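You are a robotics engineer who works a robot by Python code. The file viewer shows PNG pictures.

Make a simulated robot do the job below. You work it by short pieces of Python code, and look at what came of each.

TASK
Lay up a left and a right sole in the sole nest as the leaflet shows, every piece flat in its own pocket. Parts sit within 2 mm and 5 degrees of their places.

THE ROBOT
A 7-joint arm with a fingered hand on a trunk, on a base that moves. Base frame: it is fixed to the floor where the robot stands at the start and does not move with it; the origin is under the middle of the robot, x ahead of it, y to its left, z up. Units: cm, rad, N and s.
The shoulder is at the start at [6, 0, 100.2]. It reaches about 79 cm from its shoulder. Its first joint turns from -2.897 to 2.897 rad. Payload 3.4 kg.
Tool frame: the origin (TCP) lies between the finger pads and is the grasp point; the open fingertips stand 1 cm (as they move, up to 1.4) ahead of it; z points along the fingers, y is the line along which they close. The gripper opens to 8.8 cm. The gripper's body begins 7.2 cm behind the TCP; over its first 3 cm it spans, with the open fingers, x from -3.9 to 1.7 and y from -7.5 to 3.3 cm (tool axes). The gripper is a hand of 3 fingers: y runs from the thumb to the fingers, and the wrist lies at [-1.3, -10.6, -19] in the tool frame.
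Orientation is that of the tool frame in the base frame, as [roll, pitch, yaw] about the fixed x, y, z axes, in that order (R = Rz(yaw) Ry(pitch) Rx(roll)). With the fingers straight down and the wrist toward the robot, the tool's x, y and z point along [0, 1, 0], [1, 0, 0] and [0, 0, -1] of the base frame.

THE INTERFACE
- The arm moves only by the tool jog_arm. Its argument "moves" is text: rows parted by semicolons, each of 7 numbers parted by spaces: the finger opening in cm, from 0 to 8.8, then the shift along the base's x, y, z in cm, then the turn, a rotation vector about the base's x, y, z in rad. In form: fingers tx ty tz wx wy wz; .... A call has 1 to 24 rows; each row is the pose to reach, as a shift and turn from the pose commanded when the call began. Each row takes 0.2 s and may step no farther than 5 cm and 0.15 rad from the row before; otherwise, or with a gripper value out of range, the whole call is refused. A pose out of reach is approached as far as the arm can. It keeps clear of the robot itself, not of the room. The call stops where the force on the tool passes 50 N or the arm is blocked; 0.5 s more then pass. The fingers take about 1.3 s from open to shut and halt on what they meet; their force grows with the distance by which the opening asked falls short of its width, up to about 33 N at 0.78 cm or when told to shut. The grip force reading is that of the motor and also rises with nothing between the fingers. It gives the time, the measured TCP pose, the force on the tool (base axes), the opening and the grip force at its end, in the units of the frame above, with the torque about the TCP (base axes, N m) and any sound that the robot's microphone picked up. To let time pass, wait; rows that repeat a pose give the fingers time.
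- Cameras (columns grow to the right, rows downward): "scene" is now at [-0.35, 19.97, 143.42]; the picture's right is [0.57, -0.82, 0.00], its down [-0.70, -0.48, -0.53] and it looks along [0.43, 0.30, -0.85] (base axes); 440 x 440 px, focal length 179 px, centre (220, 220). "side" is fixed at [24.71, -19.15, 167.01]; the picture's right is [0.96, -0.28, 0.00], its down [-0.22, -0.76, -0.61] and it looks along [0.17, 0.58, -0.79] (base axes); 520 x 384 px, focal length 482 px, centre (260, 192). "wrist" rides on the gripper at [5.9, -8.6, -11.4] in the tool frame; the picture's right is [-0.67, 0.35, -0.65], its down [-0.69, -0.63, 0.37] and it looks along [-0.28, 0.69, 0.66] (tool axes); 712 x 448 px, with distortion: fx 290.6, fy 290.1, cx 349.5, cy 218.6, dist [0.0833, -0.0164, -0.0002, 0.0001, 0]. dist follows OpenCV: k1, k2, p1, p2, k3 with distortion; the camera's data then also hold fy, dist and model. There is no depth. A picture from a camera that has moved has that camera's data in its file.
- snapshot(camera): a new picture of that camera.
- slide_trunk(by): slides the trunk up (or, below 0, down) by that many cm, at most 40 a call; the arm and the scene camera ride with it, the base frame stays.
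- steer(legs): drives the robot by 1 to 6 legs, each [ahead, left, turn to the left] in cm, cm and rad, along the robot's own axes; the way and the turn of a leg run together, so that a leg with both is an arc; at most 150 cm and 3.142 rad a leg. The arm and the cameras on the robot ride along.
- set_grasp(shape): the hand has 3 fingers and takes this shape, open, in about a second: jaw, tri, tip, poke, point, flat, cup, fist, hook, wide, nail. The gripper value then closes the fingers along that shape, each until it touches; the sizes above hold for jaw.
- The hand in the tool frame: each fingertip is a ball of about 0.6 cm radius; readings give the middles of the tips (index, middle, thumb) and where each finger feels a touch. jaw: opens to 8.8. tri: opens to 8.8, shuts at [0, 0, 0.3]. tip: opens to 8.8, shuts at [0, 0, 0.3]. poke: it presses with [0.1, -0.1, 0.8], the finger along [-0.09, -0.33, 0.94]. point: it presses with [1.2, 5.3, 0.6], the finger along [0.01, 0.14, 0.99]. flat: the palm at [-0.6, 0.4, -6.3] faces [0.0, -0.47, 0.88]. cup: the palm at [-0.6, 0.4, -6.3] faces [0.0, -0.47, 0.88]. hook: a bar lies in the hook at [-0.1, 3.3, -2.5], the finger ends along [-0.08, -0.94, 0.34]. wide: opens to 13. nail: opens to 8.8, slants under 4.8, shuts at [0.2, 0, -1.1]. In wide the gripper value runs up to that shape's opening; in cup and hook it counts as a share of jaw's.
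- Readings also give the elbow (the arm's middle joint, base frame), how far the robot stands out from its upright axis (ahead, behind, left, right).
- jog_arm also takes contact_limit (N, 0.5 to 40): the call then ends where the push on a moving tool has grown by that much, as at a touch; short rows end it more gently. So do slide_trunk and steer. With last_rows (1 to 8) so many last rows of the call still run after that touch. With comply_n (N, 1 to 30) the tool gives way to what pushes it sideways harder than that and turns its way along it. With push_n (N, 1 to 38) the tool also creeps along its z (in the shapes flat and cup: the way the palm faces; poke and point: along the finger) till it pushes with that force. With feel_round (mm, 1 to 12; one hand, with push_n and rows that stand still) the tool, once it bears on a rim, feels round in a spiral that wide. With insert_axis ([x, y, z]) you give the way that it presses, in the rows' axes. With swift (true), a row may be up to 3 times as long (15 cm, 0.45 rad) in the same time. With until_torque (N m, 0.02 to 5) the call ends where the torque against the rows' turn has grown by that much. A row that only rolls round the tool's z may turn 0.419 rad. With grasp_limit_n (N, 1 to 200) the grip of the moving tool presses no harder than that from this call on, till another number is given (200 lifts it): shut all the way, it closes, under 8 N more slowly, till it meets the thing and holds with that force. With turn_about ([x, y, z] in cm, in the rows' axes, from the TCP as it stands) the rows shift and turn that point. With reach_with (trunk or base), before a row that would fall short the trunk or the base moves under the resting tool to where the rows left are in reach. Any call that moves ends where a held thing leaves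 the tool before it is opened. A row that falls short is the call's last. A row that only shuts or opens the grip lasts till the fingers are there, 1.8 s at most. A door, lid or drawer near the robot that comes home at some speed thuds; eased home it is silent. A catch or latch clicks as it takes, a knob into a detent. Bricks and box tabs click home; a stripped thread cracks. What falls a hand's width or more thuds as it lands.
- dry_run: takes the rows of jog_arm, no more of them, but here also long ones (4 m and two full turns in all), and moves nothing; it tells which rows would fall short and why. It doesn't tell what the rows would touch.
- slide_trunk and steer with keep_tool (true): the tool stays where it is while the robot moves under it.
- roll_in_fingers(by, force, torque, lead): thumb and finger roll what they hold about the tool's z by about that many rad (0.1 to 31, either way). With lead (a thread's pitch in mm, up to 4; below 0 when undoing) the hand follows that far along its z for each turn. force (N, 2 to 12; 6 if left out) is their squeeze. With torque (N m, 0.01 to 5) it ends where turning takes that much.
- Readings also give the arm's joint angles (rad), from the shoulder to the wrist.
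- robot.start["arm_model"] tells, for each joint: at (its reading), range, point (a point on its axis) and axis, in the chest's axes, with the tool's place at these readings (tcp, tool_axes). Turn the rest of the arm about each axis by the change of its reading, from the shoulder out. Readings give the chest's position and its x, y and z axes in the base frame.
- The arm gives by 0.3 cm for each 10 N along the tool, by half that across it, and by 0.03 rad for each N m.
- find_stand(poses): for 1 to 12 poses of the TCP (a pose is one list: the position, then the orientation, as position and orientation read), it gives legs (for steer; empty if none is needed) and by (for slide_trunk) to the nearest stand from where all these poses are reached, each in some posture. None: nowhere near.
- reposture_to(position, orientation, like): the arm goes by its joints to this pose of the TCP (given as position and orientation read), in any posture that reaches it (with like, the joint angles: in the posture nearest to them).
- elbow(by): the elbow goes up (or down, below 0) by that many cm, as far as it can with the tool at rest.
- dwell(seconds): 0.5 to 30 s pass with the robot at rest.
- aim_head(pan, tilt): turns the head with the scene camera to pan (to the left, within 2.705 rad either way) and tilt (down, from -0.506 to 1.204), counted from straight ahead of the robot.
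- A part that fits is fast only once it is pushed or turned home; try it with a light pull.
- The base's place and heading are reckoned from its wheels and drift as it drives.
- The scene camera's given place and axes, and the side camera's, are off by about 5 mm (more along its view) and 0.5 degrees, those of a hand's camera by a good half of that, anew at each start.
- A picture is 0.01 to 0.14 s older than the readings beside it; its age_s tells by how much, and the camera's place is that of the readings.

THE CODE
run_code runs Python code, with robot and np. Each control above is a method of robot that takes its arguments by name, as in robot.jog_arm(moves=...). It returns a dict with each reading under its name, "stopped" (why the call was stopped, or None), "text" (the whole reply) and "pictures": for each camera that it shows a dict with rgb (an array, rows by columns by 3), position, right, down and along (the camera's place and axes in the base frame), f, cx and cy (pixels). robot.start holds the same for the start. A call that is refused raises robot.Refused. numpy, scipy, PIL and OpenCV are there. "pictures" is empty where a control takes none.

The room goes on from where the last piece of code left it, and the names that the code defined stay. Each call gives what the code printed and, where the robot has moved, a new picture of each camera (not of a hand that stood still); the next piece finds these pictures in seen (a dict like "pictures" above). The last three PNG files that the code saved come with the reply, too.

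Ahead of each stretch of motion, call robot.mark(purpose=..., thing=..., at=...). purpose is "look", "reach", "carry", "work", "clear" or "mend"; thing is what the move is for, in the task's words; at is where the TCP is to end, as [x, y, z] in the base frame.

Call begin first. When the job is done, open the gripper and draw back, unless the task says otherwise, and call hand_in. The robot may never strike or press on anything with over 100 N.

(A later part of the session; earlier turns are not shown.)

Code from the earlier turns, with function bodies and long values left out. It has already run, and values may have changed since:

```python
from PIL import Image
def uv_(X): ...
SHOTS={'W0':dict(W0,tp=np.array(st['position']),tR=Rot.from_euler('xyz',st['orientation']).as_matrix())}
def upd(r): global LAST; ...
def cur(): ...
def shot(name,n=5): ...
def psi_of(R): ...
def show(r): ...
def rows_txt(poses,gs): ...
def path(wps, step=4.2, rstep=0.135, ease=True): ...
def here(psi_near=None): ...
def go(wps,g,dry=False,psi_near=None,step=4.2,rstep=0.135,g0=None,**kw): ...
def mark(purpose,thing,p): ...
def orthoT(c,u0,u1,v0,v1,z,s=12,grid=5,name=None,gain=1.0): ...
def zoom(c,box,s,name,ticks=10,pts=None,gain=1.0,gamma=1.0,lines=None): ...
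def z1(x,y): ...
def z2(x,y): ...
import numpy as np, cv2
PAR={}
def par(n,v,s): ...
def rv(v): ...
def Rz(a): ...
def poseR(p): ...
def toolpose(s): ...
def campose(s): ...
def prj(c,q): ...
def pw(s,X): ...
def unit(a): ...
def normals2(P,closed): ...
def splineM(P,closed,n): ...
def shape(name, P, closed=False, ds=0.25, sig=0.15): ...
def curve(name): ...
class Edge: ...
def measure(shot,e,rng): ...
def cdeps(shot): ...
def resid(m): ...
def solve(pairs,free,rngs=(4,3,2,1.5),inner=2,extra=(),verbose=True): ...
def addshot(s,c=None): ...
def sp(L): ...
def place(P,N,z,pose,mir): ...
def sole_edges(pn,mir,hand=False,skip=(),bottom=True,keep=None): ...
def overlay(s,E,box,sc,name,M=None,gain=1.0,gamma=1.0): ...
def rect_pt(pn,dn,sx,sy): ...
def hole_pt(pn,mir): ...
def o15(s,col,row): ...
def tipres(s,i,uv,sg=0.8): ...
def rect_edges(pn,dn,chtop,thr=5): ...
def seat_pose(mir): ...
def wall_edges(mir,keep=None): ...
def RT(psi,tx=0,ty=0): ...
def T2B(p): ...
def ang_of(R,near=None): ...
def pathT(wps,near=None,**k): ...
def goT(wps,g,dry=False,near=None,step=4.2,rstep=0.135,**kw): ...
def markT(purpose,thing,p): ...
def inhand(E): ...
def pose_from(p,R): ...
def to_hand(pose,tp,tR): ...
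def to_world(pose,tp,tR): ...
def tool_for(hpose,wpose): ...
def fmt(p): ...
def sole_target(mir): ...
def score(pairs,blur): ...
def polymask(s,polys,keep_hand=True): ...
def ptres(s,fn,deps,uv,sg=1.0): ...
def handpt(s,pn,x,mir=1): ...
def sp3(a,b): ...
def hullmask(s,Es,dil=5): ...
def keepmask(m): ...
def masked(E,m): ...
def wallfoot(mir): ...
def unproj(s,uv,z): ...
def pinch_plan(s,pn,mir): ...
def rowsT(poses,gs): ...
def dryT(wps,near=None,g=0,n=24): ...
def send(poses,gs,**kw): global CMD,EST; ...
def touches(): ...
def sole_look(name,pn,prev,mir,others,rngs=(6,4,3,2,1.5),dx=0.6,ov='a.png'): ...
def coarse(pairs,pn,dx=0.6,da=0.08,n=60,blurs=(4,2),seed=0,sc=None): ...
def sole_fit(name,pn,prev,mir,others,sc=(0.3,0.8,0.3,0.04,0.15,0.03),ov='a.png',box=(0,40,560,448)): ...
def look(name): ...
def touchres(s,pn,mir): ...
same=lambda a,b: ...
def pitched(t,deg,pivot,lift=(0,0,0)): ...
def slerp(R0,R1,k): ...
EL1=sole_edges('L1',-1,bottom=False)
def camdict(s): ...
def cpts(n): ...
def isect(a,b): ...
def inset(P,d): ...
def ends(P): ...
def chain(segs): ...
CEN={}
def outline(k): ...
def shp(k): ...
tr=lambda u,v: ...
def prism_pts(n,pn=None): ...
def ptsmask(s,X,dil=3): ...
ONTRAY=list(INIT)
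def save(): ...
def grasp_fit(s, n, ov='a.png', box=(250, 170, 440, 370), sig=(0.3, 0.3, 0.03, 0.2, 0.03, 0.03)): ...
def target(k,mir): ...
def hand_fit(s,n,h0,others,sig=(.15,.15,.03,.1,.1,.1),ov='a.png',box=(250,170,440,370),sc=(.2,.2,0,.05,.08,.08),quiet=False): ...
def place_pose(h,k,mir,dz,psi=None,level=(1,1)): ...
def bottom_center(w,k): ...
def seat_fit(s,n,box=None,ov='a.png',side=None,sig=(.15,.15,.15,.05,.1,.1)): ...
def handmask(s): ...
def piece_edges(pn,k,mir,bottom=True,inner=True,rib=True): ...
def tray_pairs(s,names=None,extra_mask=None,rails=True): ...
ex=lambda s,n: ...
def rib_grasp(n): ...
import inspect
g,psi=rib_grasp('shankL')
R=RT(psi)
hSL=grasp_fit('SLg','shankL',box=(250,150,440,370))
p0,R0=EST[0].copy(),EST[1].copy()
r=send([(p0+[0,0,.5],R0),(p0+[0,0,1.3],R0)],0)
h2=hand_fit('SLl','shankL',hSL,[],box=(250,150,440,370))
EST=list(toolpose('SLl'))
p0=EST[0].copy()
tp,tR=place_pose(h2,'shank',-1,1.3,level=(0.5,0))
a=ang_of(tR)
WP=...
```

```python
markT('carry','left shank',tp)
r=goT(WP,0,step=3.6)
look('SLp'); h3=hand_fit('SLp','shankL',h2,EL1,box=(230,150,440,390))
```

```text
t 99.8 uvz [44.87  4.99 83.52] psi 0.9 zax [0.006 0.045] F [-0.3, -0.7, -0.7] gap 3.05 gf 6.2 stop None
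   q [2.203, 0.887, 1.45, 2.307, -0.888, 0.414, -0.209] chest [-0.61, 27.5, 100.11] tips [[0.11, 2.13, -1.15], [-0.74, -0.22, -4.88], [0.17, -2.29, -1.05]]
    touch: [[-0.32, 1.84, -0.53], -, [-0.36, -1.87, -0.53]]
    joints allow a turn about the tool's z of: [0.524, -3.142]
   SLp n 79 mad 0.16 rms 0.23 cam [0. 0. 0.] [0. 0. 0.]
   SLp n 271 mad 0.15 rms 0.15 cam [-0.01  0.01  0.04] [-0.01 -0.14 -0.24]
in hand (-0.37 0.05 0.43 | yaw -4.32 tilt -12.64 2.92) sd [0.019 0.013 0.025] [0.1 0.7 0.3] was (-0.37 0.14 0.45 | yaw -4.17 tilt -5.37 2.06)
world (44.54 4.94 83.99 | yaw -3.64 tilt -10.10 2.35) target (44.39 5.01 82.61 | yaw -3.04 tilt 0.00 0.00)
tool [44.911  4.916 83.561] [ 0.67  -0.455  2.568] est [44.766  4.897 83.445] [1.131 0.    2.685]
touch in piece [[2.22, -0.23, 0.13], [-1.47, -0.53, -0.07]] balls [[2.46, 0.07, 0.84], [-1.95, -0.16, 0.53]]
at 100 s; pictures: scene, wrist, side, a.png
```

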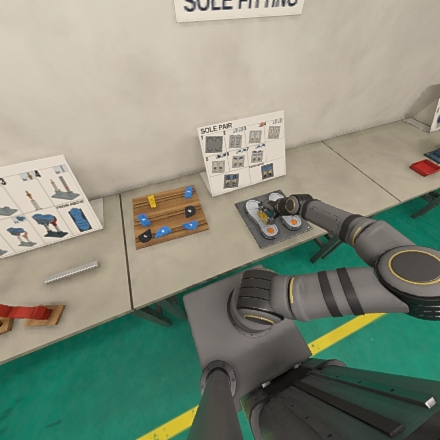

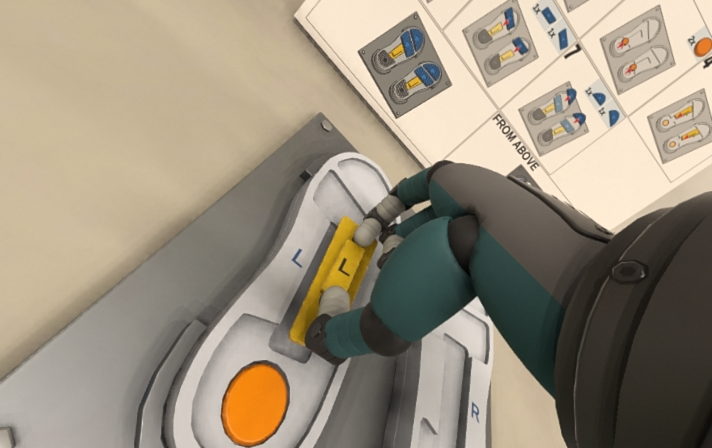

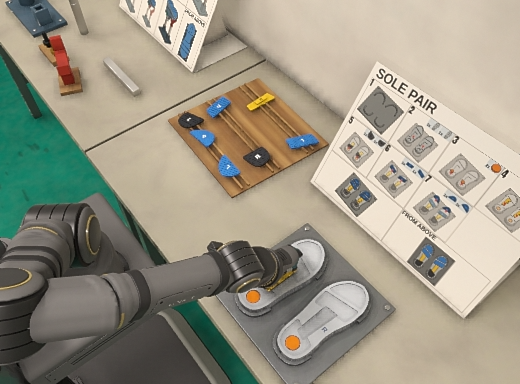

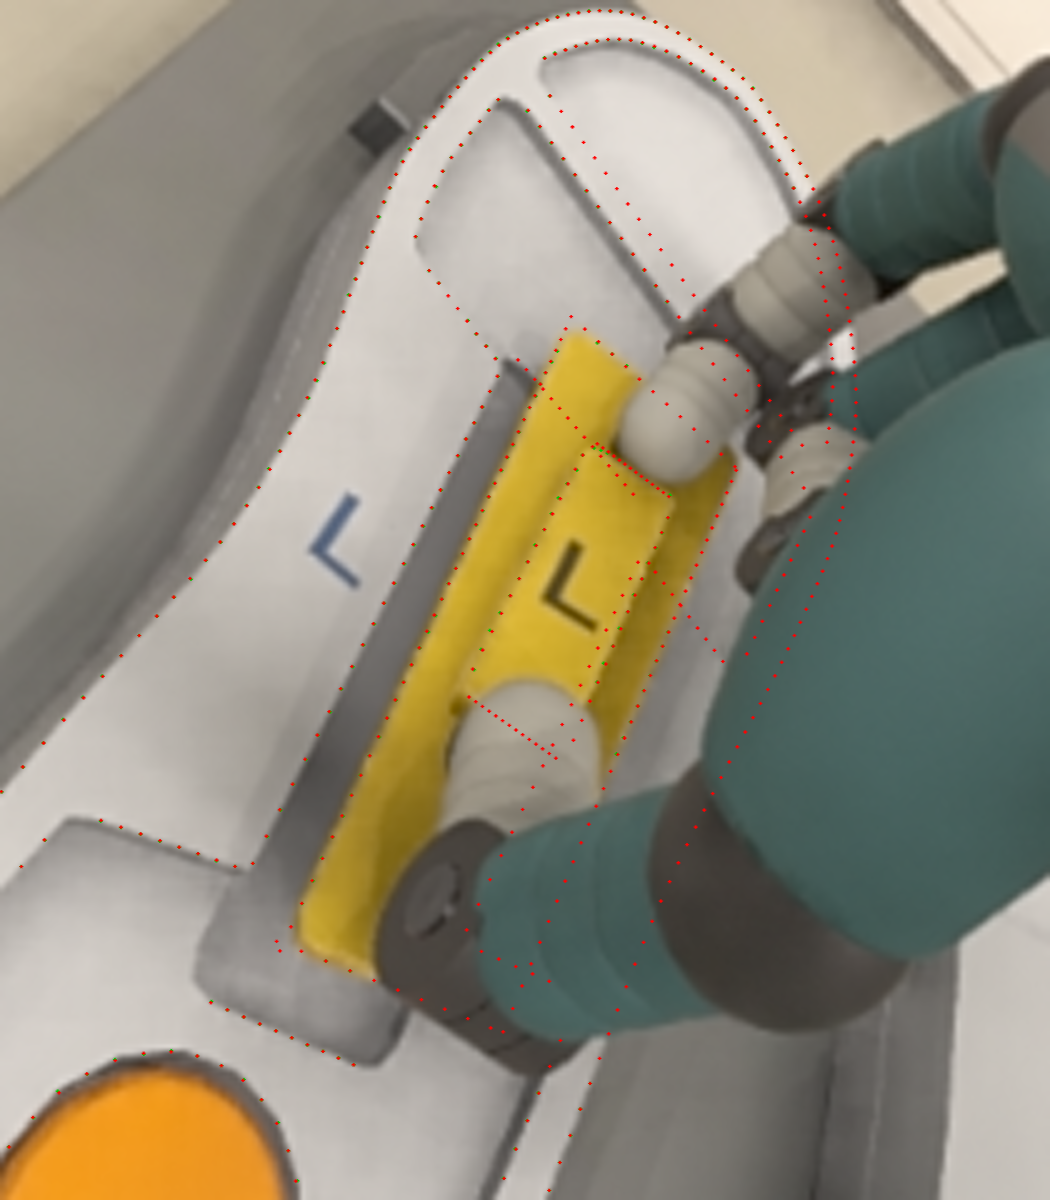

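```python
EST=list(toolpose('SLp')); p0,R0=EST[0].copy(),EST[1].copy()
tp,tR=place_pose(h3,'shank',-1,0.72); print(tp,ang_of(tR))
poses=[(p0+(tp-p0)*f+np.array([0,0,dz]),slerp(R0,tR,min(1,fr))) for f,fr,dz in [(0.3,0.4,0),(0.65,0.8,0),(1,1,0.1),(1,1,0)]]
print(send(poses,0,dry=True) if False else robot.dry_run(moves=rowsT(poses,[0]*4))['text'])
markT('carry','left shank',tp)
r=send(poses,0); show(r)
look('SLq'); h4=hand_fit('SLq','shankL',h3,EL1,box=(230,150,440,390))
```

```text
[44.78   5.059 82.913] [ 1.28  -2.92  12.638]
every row is in reach
fingertips at the last pose, as now bent (base frame): [[41.3, 22.1, 84.0], [39.7, 19.7, 87.4], [37.3, 20.4, 83.8]]
t 101.0 uvz [44.65  5.04 82.74] psi 1.2 zax [0.04  0.217] F [0.8, 0.6, -0.2] gap 3.05 gf 6.0 stop None
   q [2.218, 1.107, 1.422, 2.225, -0.805, 0.545, -0.347] chest [-0.61, 27.5, 100.11] tips [[0.14, 2.13, -1.04], [-0.74, -0.22, -4.88], [0.17, -2.29, -1.05]]
    touch: [[-0.33, 1.84, -0.64], -, [-0.17, -1.81, -0.46]]
    joints allow a turn about the tool's z of: [0.873, -2.967]
   SLq n 76 mad 0.21 rms 0.33 cam [0. 0. 0.] [0. 0. 0.]
   SLq n 239 mad 0.14 rms 0.16 cam [0.02 0.08 0.08] [ 0.04 -0.07 -0.25]
in hand (-0.36 -0.00 0.39 | yaw -4.68 tilt -15.76 3.52) sd [0.019 0.013 0.025] [0.1 0.7 0.3] was (-0.37 0.05 0.43 | yaw -4.32 tilt -12.64 2.92)
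world (44.28 4.95 83.23 | yaw -3.41 tilt -3.32 0.73) target (44.39 5.01 82.61 | yaw -3.04 tilt 0.00 0.00)
tool [44.648  5.041 82.877] [ 1.255 -2.715 12.456] est [44.78   5.059 82.913] [ 1.28  -2.92  12.638]
touch in piece [[2.21, -0.22, 0.29], [-1.43, -0.28, -0.06]] balls [[2.44, 0.14, 0.82], [-1.96, -0.16, 0.57]]
at 101 s; pictures: scene, wrist, side, a.png
```

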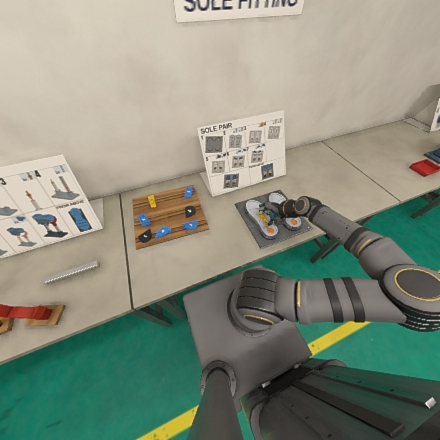

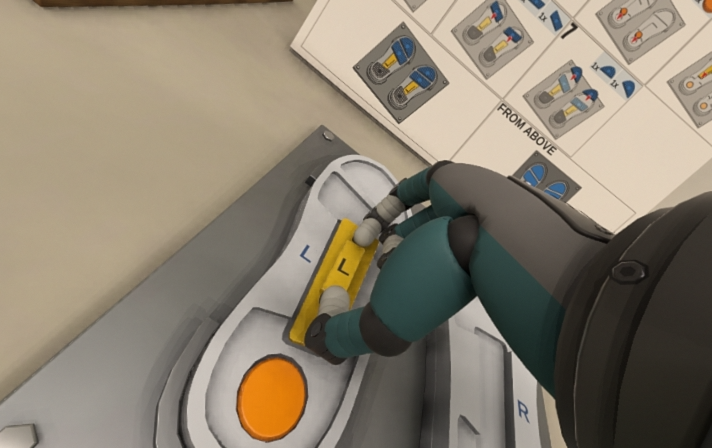

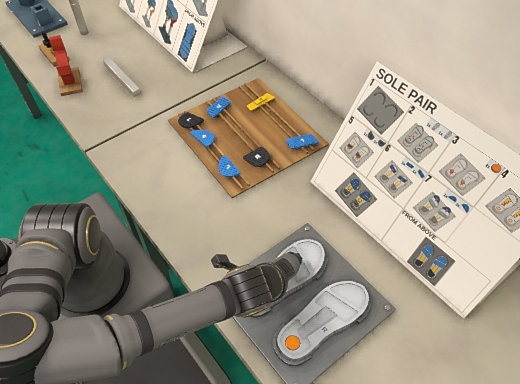

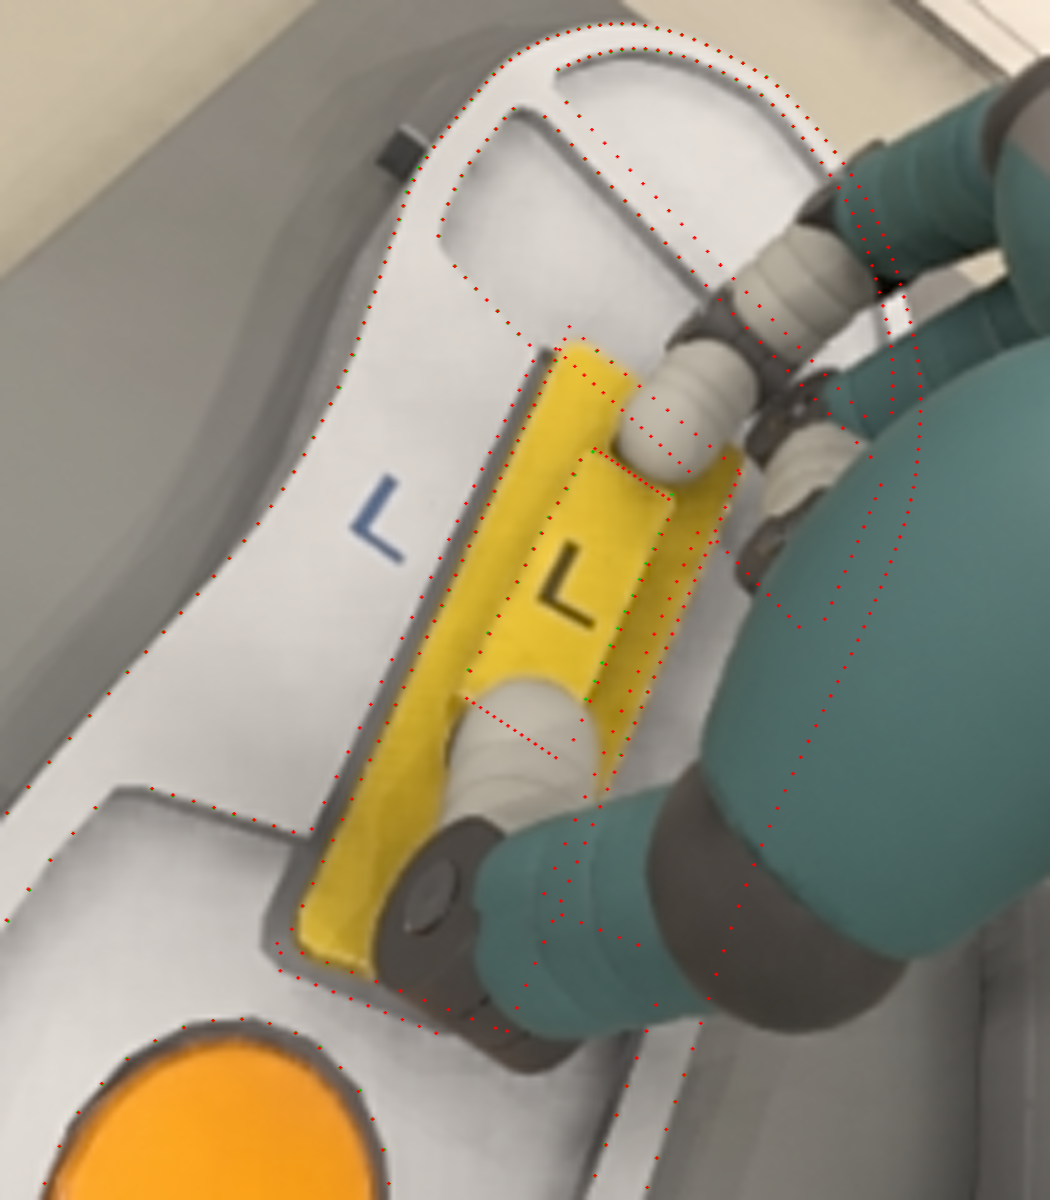

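```python
EST=list(toolpose('SLq')); p0,R0=EST[0].copy(),EST[1].copy()
w=to_world(h4,p0,R0); t=target('shank',-1); d=t[:3]-w[:3]; print(d)
from scipy.spatial.transform import Rotation as Rot
R1_=Rot.from_rotvec([0,0,(t[3]-w[3])]).as_matrix()@R0
poses=[(p0+[d[0],d[1],-0.08],R1_),(p0+[d[0],d[1],-0.35],R1_),(p0+[d[0],d[1],d[2]],R1_)]
markT('carry','left shank',poses[-1][0])
r=send(poses,0,contact_limit=3); show(r)
look('SLr'); h5=hand_fit('SLr','shankL',h4,EL1,box=(230,150,440,390))
```

```text
[ 0.119  0.061 -0.63 ]
t 102.5 uvz [44.65  5.17 82.53] psi 1.7 zax [0.038 0.215] F [0.7, -1.3, 1.5] gap 3.05 gf 6.0 stop stopped in row 3: the force on the tool changed by as much as was asked; the commanded pose now lies on the row's line, as far along as the tool got
   q [2.21, 1.112, 1.412, 2.225, -0.81, 0.541, -0.356] chest [-0.61, 27.49, 100.1] tips [[0.14, 2.13, -1.11], [-0.74, -0.22, -4.88], [0.11, -2.16, -1.24]]
    touch: [[-0.21, 1.81, -0.58], -, [-0.25, -1.82, -0.62]]
    joints allow a turn about the tool's z of: [0.873, -2.967]
    stopped in row 3: the force on the tool changed by as much as was asked; the commanded pose now lies on the row's line, as far along as the tool got
   SLr n 74 mad 0.31 rms 0.31 cam [0. 0. 0.] [0. 0. 0.]
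   SLr n 237 mad 0.14 rms 0.17 cam [ 0.07  0.05 -0.02] [ 0.05 -0.14 -0.27]
in hand (-0.29 0.04 0.35 | yaw -4.79 tilt -8.21 2.76) sd [0.02  0.014 0.027] [0.2 0.7 0.3] was (-0.36 -0.00 0.39 | yaw -4.68 tilt -15.76 3.52)
world (44.38 5.08 82.88 | yaw -2.99 tilt 4.11 0.11) target (44.39 5.01 82.61 | yaw -3.04 tilt 0.00 0.00)
tool [44.691  5.121 82.544] [ 1.702 -2.77  12.324] est [44.649  5.174 82.53 ] [ 1.935 -2.628 12.323]
touch in piece [[2.11, -0.11, 0.29], [-1.51, -0.45, 0.15]] balls [[2.38, 0.18, 0.88], [-1.9, -0.21, 0.8]]
at 102 s; pictures: scene, wrist, side, a.png
```

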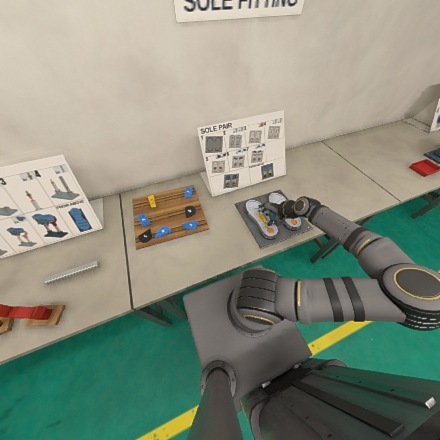

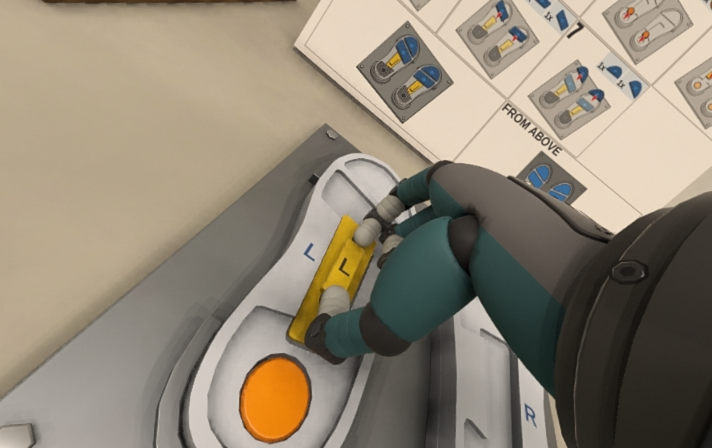

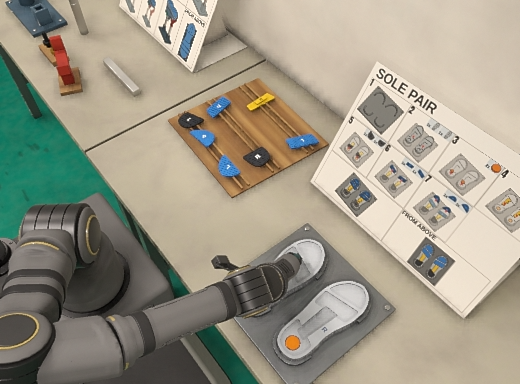

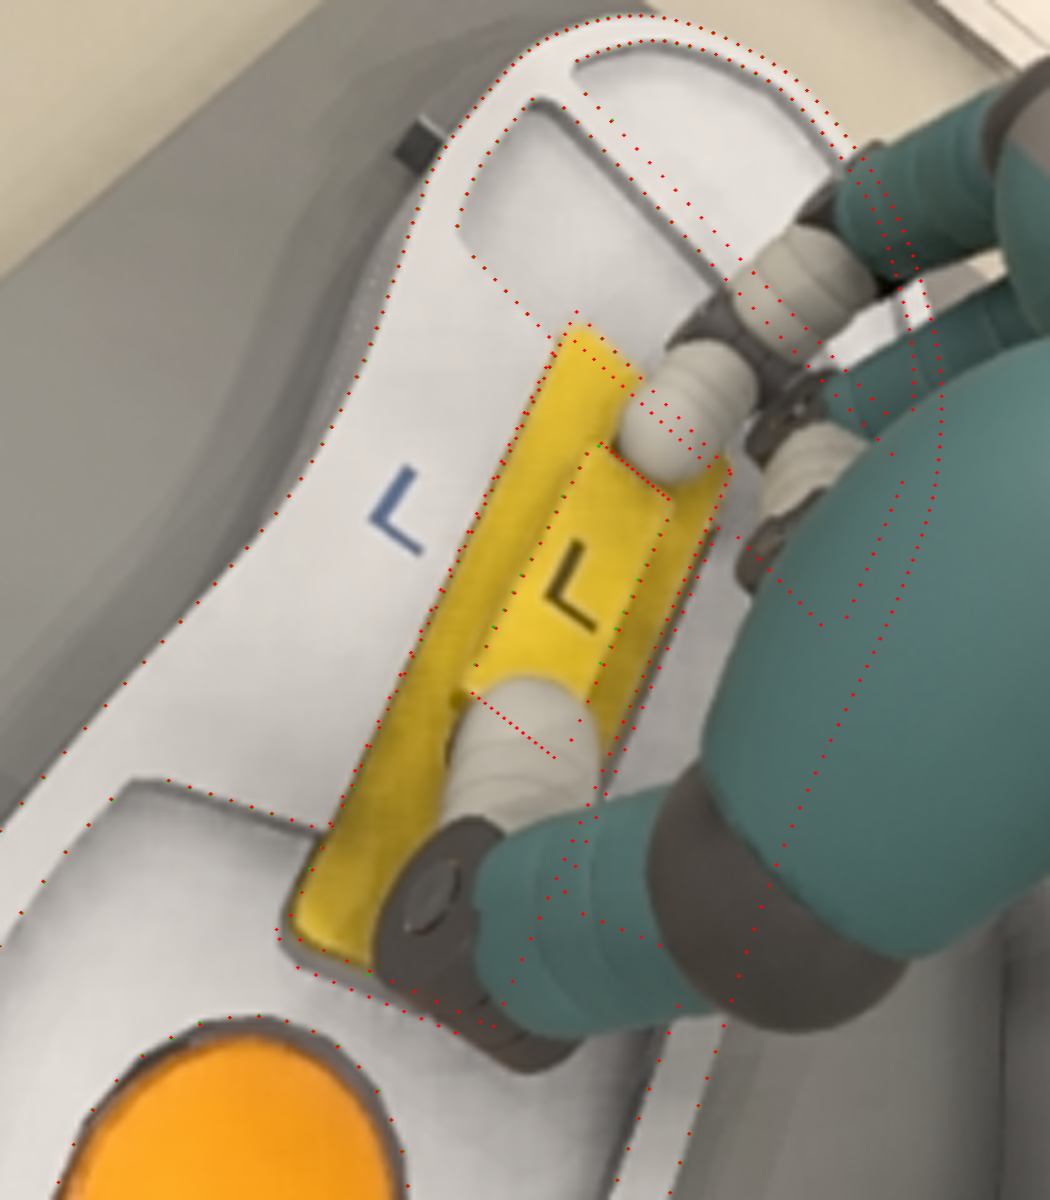

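```python
EST=list(toolpose('SLr')); p0,R0=EST[0].copy(),EST[1].copy()
poses=[(p0+[0,-0.1,-0.03],R0),(p0+[0,-0.11,-0.24],R0)]
markT('carry','left shank',poses[-1][0])
r=send(poses,0,contact_limit=3); show(r)
look('SLs'); h6=hand_fit('SLs','shankL',h5,EL1,box=(230,150,440,390))
```

```text
t 103.7 uvz [44.61  5.05 82.45] psi 1.7 zax [0.038 0.215] F [-0.6, 1.0, 1.9] gap 3.05 gf 6.4 stop stopped in row 2: the force on the tool changed by as much as was asked; the commanded pose now lies on the row's line, as far along as the tool got
   q [2.208, 1.112, 1.41, 2.222, -0.808, 0.543, -0.358] chest [-0.61, 27.5, 100.1] tips [[0.14, 2.13, -1.11], [-0.74, -0.22, -4.88], [0.11, -2.16, -1.24]]
    touch: [[-0.16, 1.79, -0.56], -, [-0.26, -1.76, -0.59]]
    joints allow a turn about the tool's z of: [0.873, -2.967]
    stopped in row 2: the force on the tool changed by as much as was asked; the commanded pose now lies on the row's line, as far along as the tool got
   SLs n 74 mad 0.16 rms 0.22 cam [0. 0. 0.] [0. 0. 0.]
   SLs n 235 mad 0.15 rms 0.18 cam [0.05 0.04 0.06] [ 0.04 -0.1  -0.29]
in hand (-0.28 0.05 0.33 | yaw -4.85 tilt -8.49 2.57) sd [0.02  0.014 0.027] [0.2 0.7 0.3] was (-0.29 0.04 0.35 | yaw -4.79 tilt -8.21 2.76)
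world (44.41 5.03 82.86 | yaw -3.08 tilt 3.88 -0.08) target (44.39 5.01 82.61 | yaw -3.04 tilt 0.00 0.00)
tool [44.711  5.059 82.534] [ 1.698 -2.763 12.369] est [44.609  5.05  82.45 ] [ 1.935 -2.628 12.323]
touch in piece [[2.07, -0.07, 0.29], [-1.45, -0.46, 0.14]] balls [[2.37, 0.17, 0.89], [-1.9, -0.23, 0.82]]
at 104 s; pictures: scene, wrist, side, a.png
```

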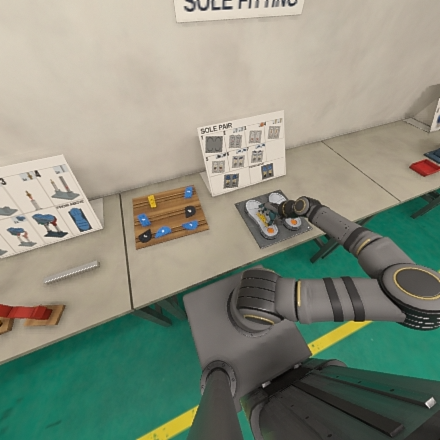

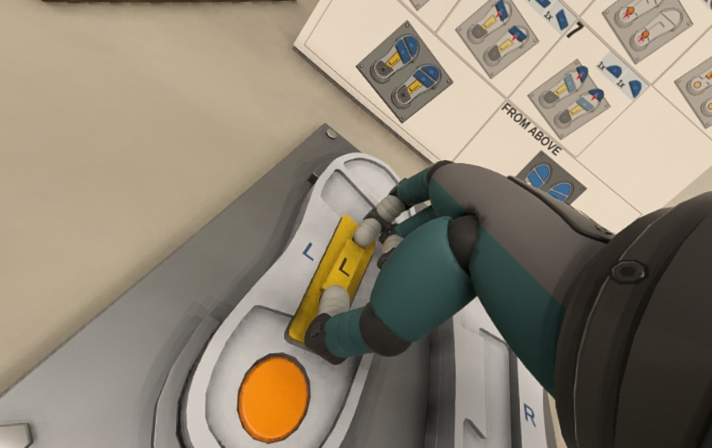

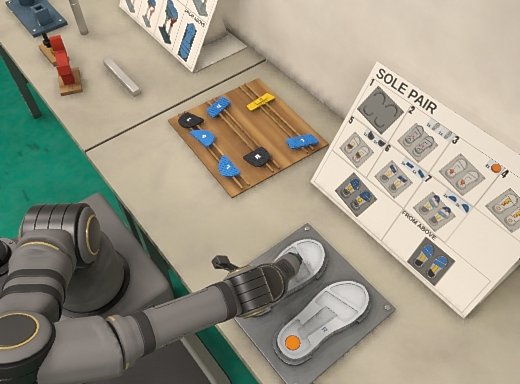

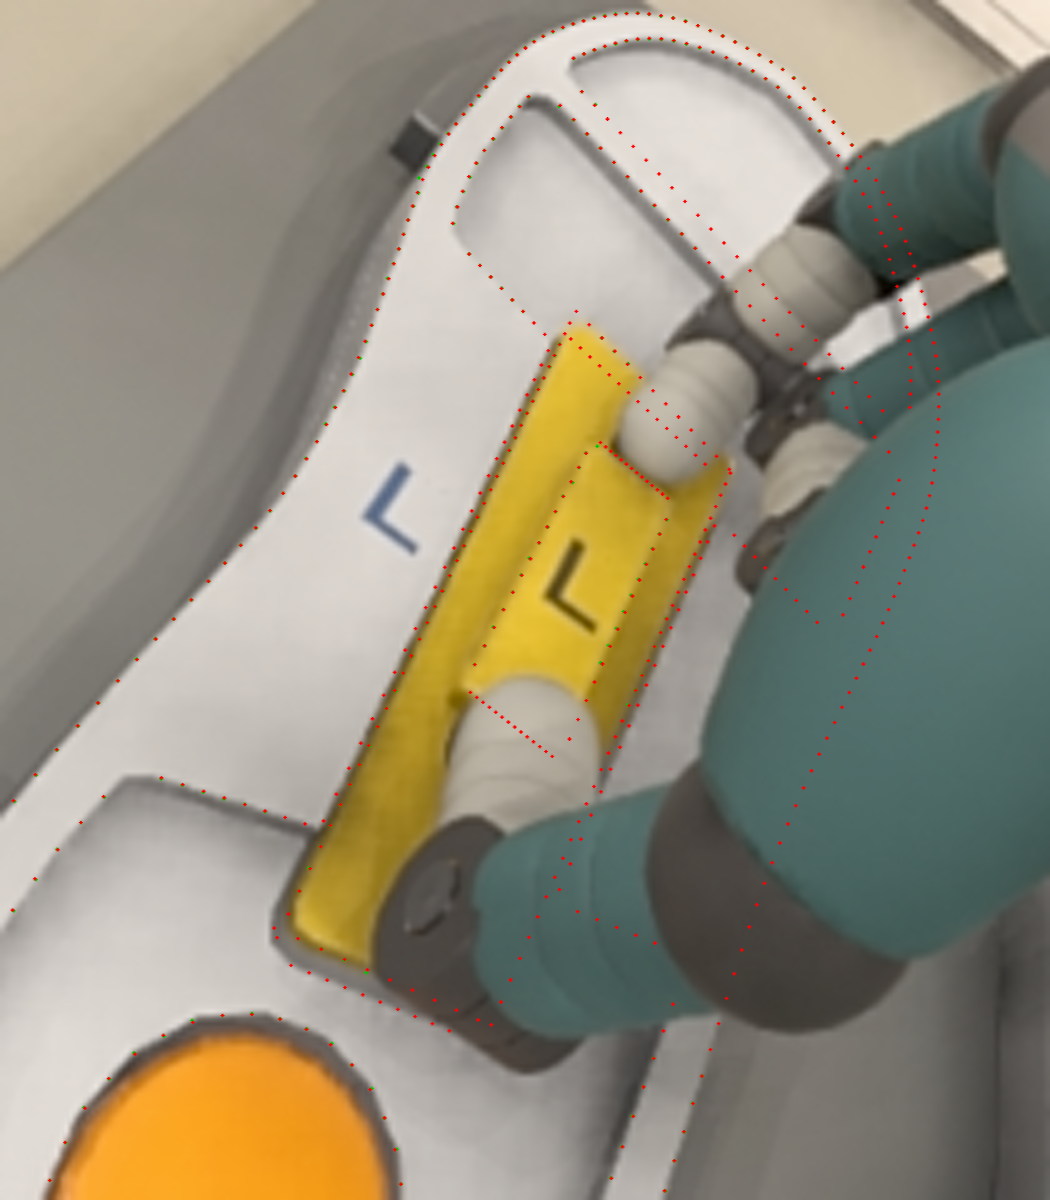

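```python
print([k for k in PAR if not k.startswith('cam_')])
print(list(SHOTS))
o=outline('shank'); print(type(o), getattr(o,'shape',None))
try:
    print(np.array(o).min(0),np.array(o).max(0))
except Exception as e: print(e)
print(CEN)
for e in EL1: print(e.name, getattr(e,'vis',None))
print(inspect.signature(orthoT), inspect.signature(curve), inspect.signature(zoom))
for k in PAR:
    if 'shank' in k.lower() or k.startswith('sh'): print(k,PAR[k])
```

```text
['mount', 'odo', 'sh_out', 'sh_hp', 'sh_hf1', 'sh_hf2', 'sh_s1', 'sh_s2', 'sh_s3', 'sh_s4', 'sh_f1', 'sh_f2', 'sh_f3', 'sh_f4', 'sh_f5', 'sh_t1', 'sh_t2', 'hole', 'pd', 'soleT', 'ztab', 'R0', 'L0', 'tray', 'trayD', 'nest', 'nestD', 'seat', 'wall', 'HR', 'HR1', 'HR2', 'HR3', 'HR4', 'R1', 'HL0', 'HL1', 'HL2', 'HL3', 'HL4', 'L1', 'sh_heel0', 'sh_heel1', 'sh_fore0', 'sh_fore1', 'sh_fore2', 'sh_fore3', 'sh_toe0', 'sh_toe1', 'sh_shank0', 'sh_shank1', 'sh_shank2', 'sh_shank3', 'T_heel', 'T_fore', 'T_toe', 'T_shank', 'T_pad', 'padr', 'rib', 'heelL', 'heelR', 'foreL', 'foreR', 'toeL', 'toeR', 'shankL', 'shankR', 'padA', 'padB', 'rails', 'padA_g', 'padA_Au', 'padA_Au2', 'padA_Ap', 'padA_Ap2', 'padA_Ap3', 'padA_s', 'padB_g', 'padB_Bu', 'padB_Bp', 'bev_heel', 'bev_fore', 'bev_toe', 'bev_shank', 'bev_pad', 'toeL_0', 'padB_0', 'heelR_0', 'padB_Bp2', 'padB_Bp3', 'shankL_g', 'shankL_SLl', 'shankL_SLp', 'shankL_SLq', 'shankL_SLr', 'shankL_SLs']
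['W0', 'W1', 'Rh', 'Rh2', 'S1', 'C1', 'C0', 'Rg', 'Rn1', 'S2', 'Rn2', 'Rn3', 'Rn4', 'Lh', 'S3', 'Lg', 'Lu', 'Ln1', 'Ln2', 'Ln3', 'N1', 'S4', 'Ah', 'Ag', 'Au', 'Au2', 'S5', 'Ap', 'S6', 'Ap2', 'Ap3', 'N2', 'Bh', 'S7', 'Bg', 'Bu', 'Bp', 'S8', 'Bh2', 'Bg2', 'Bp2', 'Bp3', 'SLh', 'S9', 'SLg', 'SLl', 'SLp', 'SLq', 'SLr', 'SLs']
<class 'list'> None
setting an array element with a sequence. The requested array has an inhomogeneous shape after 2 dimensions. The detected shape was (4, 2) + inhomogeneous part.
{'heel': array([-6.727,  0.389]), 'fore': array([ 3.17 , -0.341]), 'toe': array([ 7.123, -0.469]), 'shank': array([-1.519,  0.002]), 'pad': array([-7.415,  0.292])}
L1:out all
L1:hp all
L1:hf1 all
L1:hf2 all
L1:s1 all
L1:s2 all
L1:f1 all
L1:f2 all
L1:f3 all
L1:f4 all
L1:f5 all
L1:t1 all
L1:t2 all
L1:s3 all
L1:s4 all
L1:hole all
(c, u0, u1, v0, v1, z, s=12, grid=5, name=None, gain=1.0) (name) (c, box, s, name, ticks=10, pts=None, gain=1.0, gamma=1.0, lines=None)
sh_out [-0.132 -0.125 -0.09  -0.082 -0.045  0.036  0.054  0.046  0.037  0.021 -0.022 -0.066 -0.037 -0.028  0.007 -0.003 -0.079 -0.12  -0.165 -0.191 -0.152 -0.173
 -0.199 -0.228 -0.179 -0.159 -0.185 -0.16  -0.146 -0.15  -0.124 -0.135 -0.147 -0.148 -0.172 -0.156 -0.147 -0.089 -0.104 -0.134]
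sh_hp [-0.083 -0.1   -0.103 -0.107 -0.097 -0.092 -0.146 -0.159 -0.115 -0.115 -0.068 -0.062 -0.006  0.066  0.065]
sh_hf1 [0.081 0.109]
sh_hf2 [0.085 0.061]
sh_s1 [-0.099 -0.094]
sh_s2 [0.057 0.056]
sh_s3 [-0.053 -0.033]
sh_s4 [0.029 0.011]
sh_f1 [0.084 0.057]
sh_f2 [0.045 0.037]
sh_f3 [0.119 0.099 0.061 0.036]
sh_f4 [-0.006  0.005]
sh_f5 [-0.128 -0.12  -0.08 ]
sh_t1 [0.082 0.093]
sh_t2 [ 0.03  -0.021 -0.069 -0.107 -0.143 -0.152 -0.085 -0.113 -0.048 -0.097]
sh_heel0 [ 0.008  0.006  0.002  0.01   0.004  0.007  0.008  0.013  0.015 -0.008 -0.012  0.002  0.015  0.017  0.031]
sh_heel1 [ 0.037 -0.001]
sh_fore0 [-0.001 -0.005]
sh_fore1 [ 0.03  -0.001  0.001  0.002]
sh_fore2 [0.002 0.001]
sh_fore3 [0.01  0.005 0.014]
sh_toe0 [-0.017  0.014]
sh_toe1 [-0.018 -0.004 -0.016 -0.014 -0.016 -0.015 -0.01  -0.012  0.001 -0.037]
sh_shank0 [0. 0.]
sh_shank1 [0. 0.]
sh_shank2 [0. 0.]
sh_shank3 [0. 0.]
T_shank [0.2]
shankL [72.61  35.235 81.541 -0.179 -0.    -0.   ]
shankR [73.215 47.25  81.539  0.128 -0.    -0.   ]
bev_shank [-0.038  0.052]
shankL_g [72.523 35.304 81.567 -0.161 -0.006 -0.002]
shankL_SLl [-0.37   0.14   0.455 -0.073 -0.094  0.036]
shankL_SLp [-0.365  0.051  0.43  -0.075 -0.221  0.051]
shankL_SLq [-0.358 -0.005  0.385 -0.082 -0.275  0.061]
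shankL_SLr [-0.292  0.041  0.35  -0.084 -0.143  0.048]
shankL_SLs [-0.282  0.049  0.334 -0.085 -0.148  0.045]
at 104 s; pictures: none, as the robot has not moved
```

```python
for x in outline('shank'): print(x)
for n in ['s1','s2','s3','s4']:
    try: c=curve(n); print(n,np.array(c)[[0,-1]].round(2))
    except Exception as e: print(n,e)
ims=[]
for s in ['N1','N2','Bp2','Bp3','SLp','Ln3','Ap','Ap3']:
    c=camdict(s)
    print(s, campose(s)[0].round(1))
    im=orthoT(c,38,51,-10,9,82.61,s=30,grid=100,name=None)
    ims.append(np.array(im))
print(ims[0].shape)
Image.fromarray(np.vstack([np.hstack(ims[:2]),np.hstack(ims[2:4]),np.hstack(ims[4:6]),np.hstack(ims[6:8])])).save('a.png')
```

```text
(array([[ 3.489,  1.04 ],
       [ 3.284,  1.049],
       [ 3.078,  1.058],
       [ 2.872,  1.067],
       [ 2.666,  1.076],
       [ 2.46 ,  1.085],
       [ 2.255,  1.094],
       [ 2.049,  1.103],
       [ 1.843,  1.112],
       [ 1.637,  1.121],
       [ 1.431,  1.13 ],
       [ 1.226,  1.139],
       [ 1.02 ,  1.148],
       [ 0.814,  1.157],
       [ 0.608,  1.166],
       [ 0.402,  1.175],
       [ 0.197,  1.184],
       [-0.009,  1.193],
       [-0.215,  1.202],
       [-0.421,  1.211],
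       [-0.627,  1.22 ],
       [-0.832,  1.229],
       [-1.038,  1.238],
       [-1.244,  1.247],
       [-1.45 ,  1.257],
       [-1.656,  1.266],
       [-1.861,  1.275],
       [-2.067,  1.284],
       [-2.273,  1.293],
       [-2.479,  1.302],
       [-2.685,  1.311],
       [-2.89 ,  1.32 ],
       [-3.096,  1.329],
       [-3.302,  1.338],
       [-3.508,  1.347],
       [-3.714,  1.356]]), array([[0.044, 0.999],
       [0.044, 0.999],
       [0.044, 0.999],
       [0.044, 0.999],
       [0.044, 0.999],
       [0.044, 0.999],
       [0.044, 0.999],
       [0.044, 0.999],
       [0.044, 0.999],
       [0.044, 0.999],
       [0.044, 0.999],
       [0.044, 0.999],
       [0.044, 0.999],
       [0.044, 0.999],
       [0.044, 0.999],
       [0.044, 0.999],
       [0.044, 0.999],
       [0.044, 0.999],
       [0.044, 0.999],
       [0.044, 0.999],
       [0.044, 0.999],
       [0.044, 0.999],
       [0.044, 0.999],
       [0.044, 0.999],
       [0.044, 0.999],
       [0.044, 0.999],
       [0.044, 0.999],
       [0.044, 0.999],
       [0.044, 0.999],
       [0.044, 0.999],
       [0.044, 0.999],
       [0.044, 0.999],
       [0.044, 0.999],
       [0.044, 0.999],
       [0.044, 0.999],
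       [0.044, 0.999]]))
(array([[-3.714,  1.356],
       [-3.77 ,  1.139],
       [-3.826,  0.922],
       [-3.882,  0.704],
       [-3.938,  0.487],
       [-3.994,  0.27 ],
       [-4.05 ,  0.053],
       [-4.107, -0.164],
       [-4.163, -0.382],
       [-4.219, -0.599]]), array([[-0.968,  0.25 ],
       [-0.968,  0.25 ],
       [-0.968,  0.25 ],
       [-0.968,  0.25 ],
       [-0.968,  0.25 ],
       [-0.968,  0.25 ],
       [-0.968,  0.25 ],
       [-0.968,  0.25 ],
       [-0.968,  0.25 ],
       [-0.968,  0.25 ]]))
(array([[-4.219, -0.599],
       [-4.015, -0.626],
       [-3.812, -0.653],
       [-3.608, -0.68 ],
       [-3.404, -0.707],
       [-3.201, -0.734],
       [-2.997, -0.761],
       [-2.793, -0.788],
       [-2.59 , -0.815],
       [-2.386, -0.842],
       [-2.182, -0.869],
       [-1.979, -0.896],
       [-1.775, -0.923],
       [-1.571, -0.95 ],
       [-1.368, -0.977],
       [-1.164, -1.004],
       [-0.96 , -1.031],
       [-0.757, -1.058],
       [-0.553, -1.085],
       [-0.349, -1.112],
       [-0.146, -1.139],
       [ 0.058, -1.166],
       [ 0.262, -1.193],
       [ 0.465, -1.22 ],
       [ 0.669, -1.247],
       [ 0.873, -1.274],
       [ 1.076, -1.301],
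       [ 1.28 , -1.328],
       [ 1.484, -1.355],
       [ 1.687, -1.382],
       [ 1.891, -1.409],
       [ 2.095, -1.436],
       [ 2.298, -1.463],
       [ 2.502, -1.49 ],
       [ 2.706, -1.517],
       [ 2.909, -1.544],
       [ 3.113, -1.571],
       [ 3.317, -1.598],
       [ 3.52 , -1.625],
       [ 3.724, -1.652]]), array([[-0.131, -0.991],
       [-0.131, -0.991],
       [-0.131, -0.991],
       [-0.131, -0.991],
       [-0.131, -0.991],
       [-0.131, -0.991],
       [-0.131, -0.991],
       [-0.131, -0.991],
       [-0.131, -0.991],
       [-0.131, -0.991],
       [-0.131, -0.991],
       [-0.131, -0.991],
       [-0.131, -0.991],
       [-0.131, -0.991],
       [-0.131, -0.991],
       [-0.131, -0.991],
       [-0.131, -0.991],
       [-0.131, -0.991],
       [-0.131, -0.991],
       [-0.131, -0.991],
       [-0.131, -0.991],
       [-0.131, -0.991],
       [-0.131, -0.991],
       [-0.131, -0.991],
       [-0.131, -0.991],
       [-0.131, -0.991],
       [-0.131, -0.991],
       [-0.131, -0.991],
       [-0.131, -0.991],
       [-0.131, -0.991],
       [-0.131, -0.991],
       [-0.131, -0.991],
       [-0.131, -0.991],
       [-0.131, -0.991],
       [-0.131, -0.991],
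       [-0.131, -0.991],
       [-0.131, -0.991],
       [-0.131, -0.991],
       [-0.131, -0.991],
       [-0.131, -0.991]]))
(array([[ 3.724, -1.652],
       [ 3.704, -1.427],
       [ 3.685, -1.203],
       [ 3.665, -0.979],
       [ 3.646, -0.755],
       [ 3.626, -0.53 ],
       [ 3.607, -0.306],
       [ 3.587, -0.082],
       [ 3.568,  0.143],
       [ 3.548,  0.367],
       [ 3.528,  0.591],
       [ 3.509,  0.815],
       [ 3.489,  1.04 ]]), array([[0.996, 0.087],
       [0.996, 0.087],
       [0.996, 0.087],
       [0.996, 0.087],
       [0.996, 0.087],
       [0.996, 0.087],
       [0.996, 0.087],
       [0.996, 0.087],
       [0.996, 0.087],
       [0.996, 0.087],
       [0.996, 0.087],
       [0.996, 0.087],
       [0.996, 0.087]]))
s1 [[[ 1.01  1.15]
  [ 0.74  1.16]
  [ 0.47  1.18]
  [ 0.2   1.19]
  [-0.08  1.2 ]
  [-0.35  1.21]
  [-0.62  1.22]
  [-0.9   1.24]
  [-1.17  1.25]
  [-1.44  1.26]
  [-1.71  1.27]
  [-1.99  1.29]
  [-2.26  1.3 ]
  [-2.53  1.31]
  [-2.81  1.32]
  [-3.08  1.33]
  [-3.35  1.35]
  [-3.62  1.36]
  [-3.9   1.37]]

 [[ 0.04  1.  ]
  [ 0.04  1.  ]
  [ 0.04  1.  ]
  [ 0.04  1.  ]
  [ 0.04  1.  ]
  [ 0.04  1.  ]
  [ 0.04  1.  ]
  [ 0.04  1.  ]
  [ 0.04  1.  ]
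  [ 0.04  1.  ]
  [ 0.04  1.  ]
  [ 0.04  1.  ]
  [ 0.04  1.  ]
  [ 0.04  1.  ]
  [ 0.04  1.  ]
  [ 0.04  1.  ]
  [ 0.04  1.  ]
  [ 0.04  1.  ]
  [ 0.04  1.  ]]]
s2 [[[-4.78 -0.81]
  [-4.51 -0.84]
  [-4.25 -0.88]
  [-3.99 -0.91]
  [-3.73 -0.95]
  [-3.47 -0.98]
  [-3.2  -1.02]
  [-2.94 -1.05]
  [-2.68 -1.09]
  [-2.42 -1.12]
  [-2.16 -1.16]
  [-1.89 -1.19]
  [-1.63 -1.23]
  [-1.37 -1.26]
  [-1.11 -1.3 ]
  [-0.85 -1.33]
  [-0.58 -1.37]
  [-0.32 -1.4 ]
  [-0.06 -1.44]
  [ 0.2  -1.47]
  [ 0.46 -1.51]
  [ 0.72 -1.54]
  [ 0.99 -1.58]
  [ 1.25 -1.61]
  [ 1.51 -1.64]]

 [[-0.13 -0.99]
  [-0.13 -0.99]
  [-0.13 -0.99]
  [-0.13 -0.99]
  [-0.13 -0.99]
  [-0.13 -0.99]
  [-0.13 -0.99]
  [-0.13 -0.99]
  [-0.13 -0.99]
  [-0.13 -0.99]
  [-0.13 -0.99]
  [-0.13 -0.99]
  [-0.13 -0.99]
  [-0.13 -0.99]
  [-0.13 -0.99]
  [-0.13 -0.99]
  [-0.13 -0.99]
  [-0.13 -0.99]
  [-0.13 -0.99]
  [-0.13 -0.99]
  [-0.13 -0.99]
  [-0.13 -0.99]
  [-0.13 -0.99]
  [-0.13 -0.99]
  [-0.13 -0.99]]]
s3 [[[-5.38  1.13]
  [-5.42  0.97]
  [-5.46  0.81]
  [-5.5   0.64]
  [-5.54  0.48]
  [-5.59  0.32]
  [-5.63  0.16]
  [-5.67 -0.  ]
  [-5.71 -0.17]
  [-5.75 -0.33]]

 [[-0.97  0.25]
  [-0.97  0.25]
  [-0.97  0.25]
  [-0.97  0.25]
  [-0.97  0.25]
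  [-0.97  0.25]
  [-0.97  0.25]
  [-0.97  0.25]
  [-0.97  0.25]
  [-0.97  0.25]]]
s4 [[[ 2.24 -1.48]
  [ 2.23 -1.32]
  [ 2.21 -1.16]
  [ 2.2  -0.99]
  [ 2.19 -0.83]
  [ 2.17 -0.67]
  [ 2.16 -0.51]
  [ 2.14 -0.35]
  [ 2.13 -0.18]
  [ 2.12 -0.02]
  [ 2.1   0.14]
  [ 2.09  0.3 ]
  [ 2.08  0.46]
  [ 2.06  0.62]
  [ 2.05  0.79]]

 [[ 1.    0.09]
  [ 1.    0.09]
  [ 1.    0.09]
  [ 1.    0.09]
  [ 1.    0.09]
  [ 1.    0.09]
  [ 1.    0.09]
  [ 1.    0.09]
  [ 1.    0.09]
  [ 1.    0.09]
  [ 1.    0.09]
  [ 1.    0.09]
  [ 1.    0.09]
  [ 1.    0.09]
  [ 1.    0.09]]]
N1 [ 51.   15.9 100.3]
N2 [45.7  4.9 99. ]
Bp2 [32.4 -3.6 94.7]
Bp3 [32.6 -3.6 93.9]
SLp [35.9 10.2 95.4]
Ln3 [49.6 14.  94.6]
Ap [43.   1.3 97.4]
Ap3 [43.3  1.5 96.4]
(390, 570, 3)
at 104 s; pictures: a.png
```

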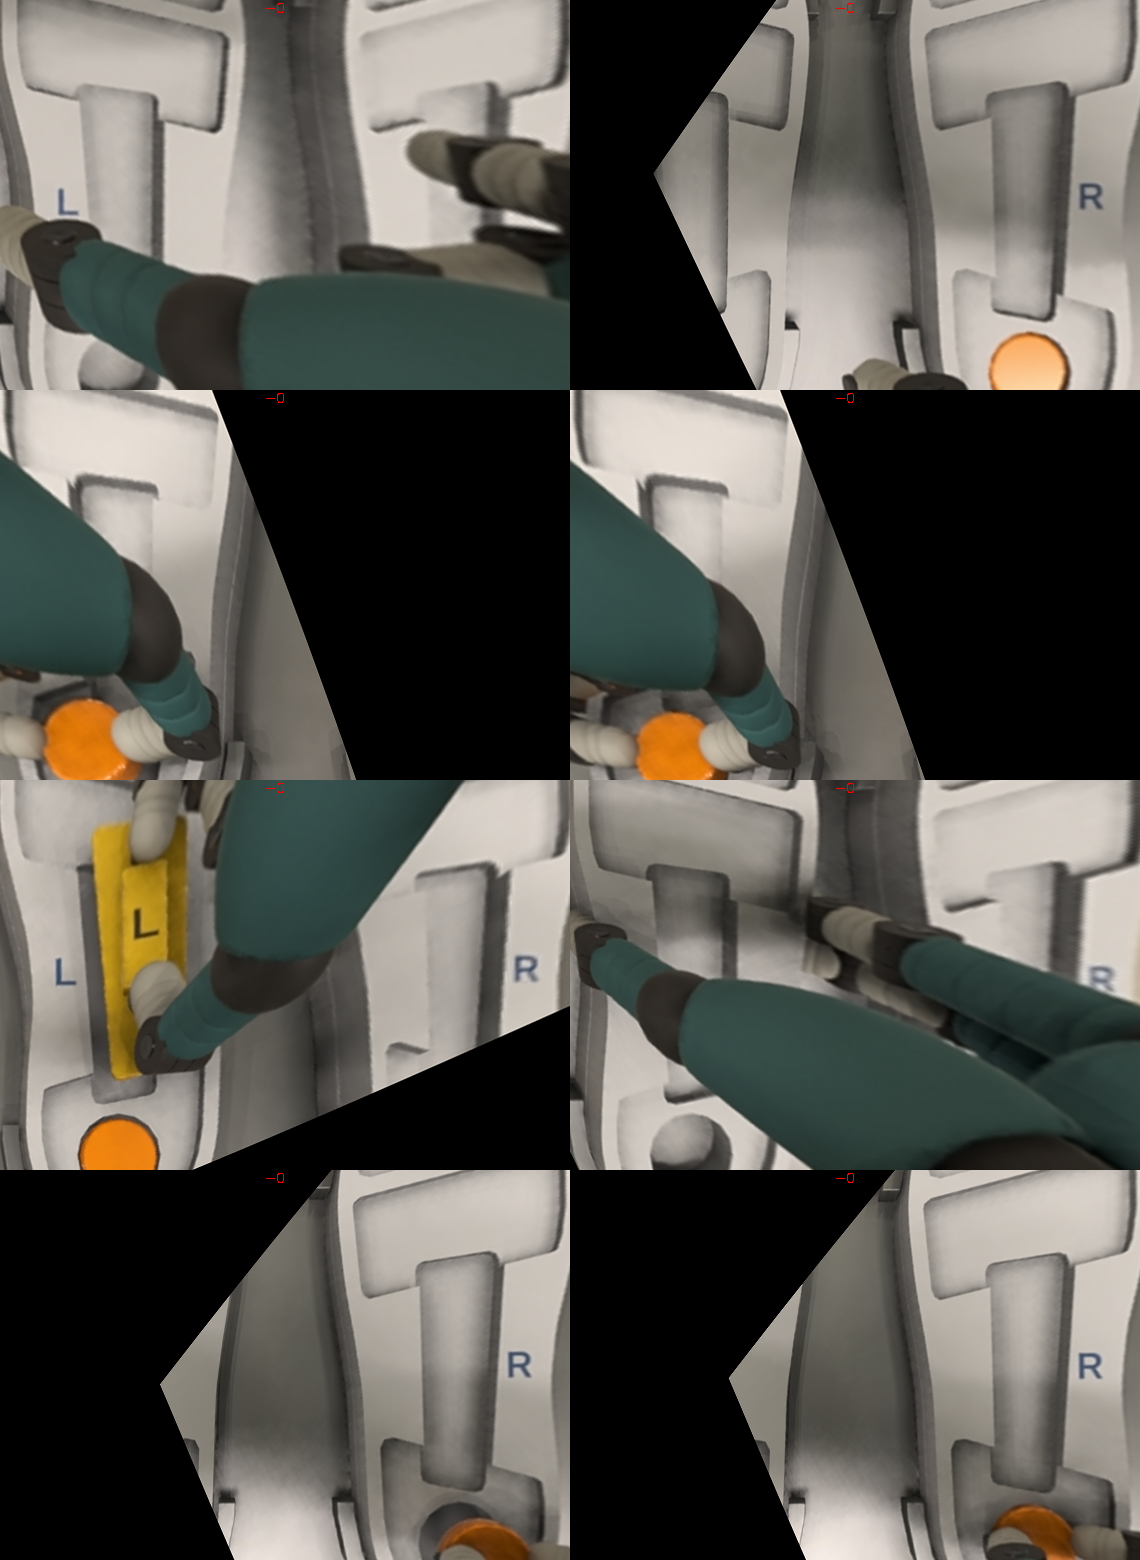

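```python
from PIL import ImageDraw
def ortho_ov(s,u0,u1,v0,v1,z,sc,polys=(),gain=1.0,gamma=1.0):
    im=np.array(orthoT(camdict(s),u0,u1,v0,v1,z,s=sc,grid=1000,name=None,gain=gain)).astype(float)
    im=(255*(im/255)**gamma).astype(np.uint8)
    I=Image.fromarray(im); D=ImageDraw.Draw(I)
    for P_,col in polys:
        for q in P_:
            x=(v1-q[1])*sc; y=(u1-q[0])*sc; D.ellipse([x-1,y-1,x+1,y+1],fill=col)
    return np.array(I)
def outl_w(kind,mir,w,dz=0):
    o=np.vstack([a for a,b in outline(kind)]); X=np.c_[o[:,0],o[:,1]*mir,np.full(len(o),dz)]
    return X@poseR(w).T+w[:3]
w=to_world(h6,*toolpose('SLs')); O=outl_w('shank',-1,w,-0.2); print(O[:,2].min(),O[:,2].max())
Ot=outl_w('shank',-1,target('shank',-1))
ims=[ortho_ov(s,39.3,49.3,2.8,7.2,82.61,90,[(O,'red')],gamma=1.3) for s in ['Bp3','N1','SLp']]
ims.append(ortho_ov('SLs',39.3,49.3,2.8,7.2,82.86,90,[(O,'red')]))
Image.fromarray(np.hstack(ims)).save('a.png')
```

```text
82.57350547555345 82.76020533782774
at 104 s; pictures: a.png
```

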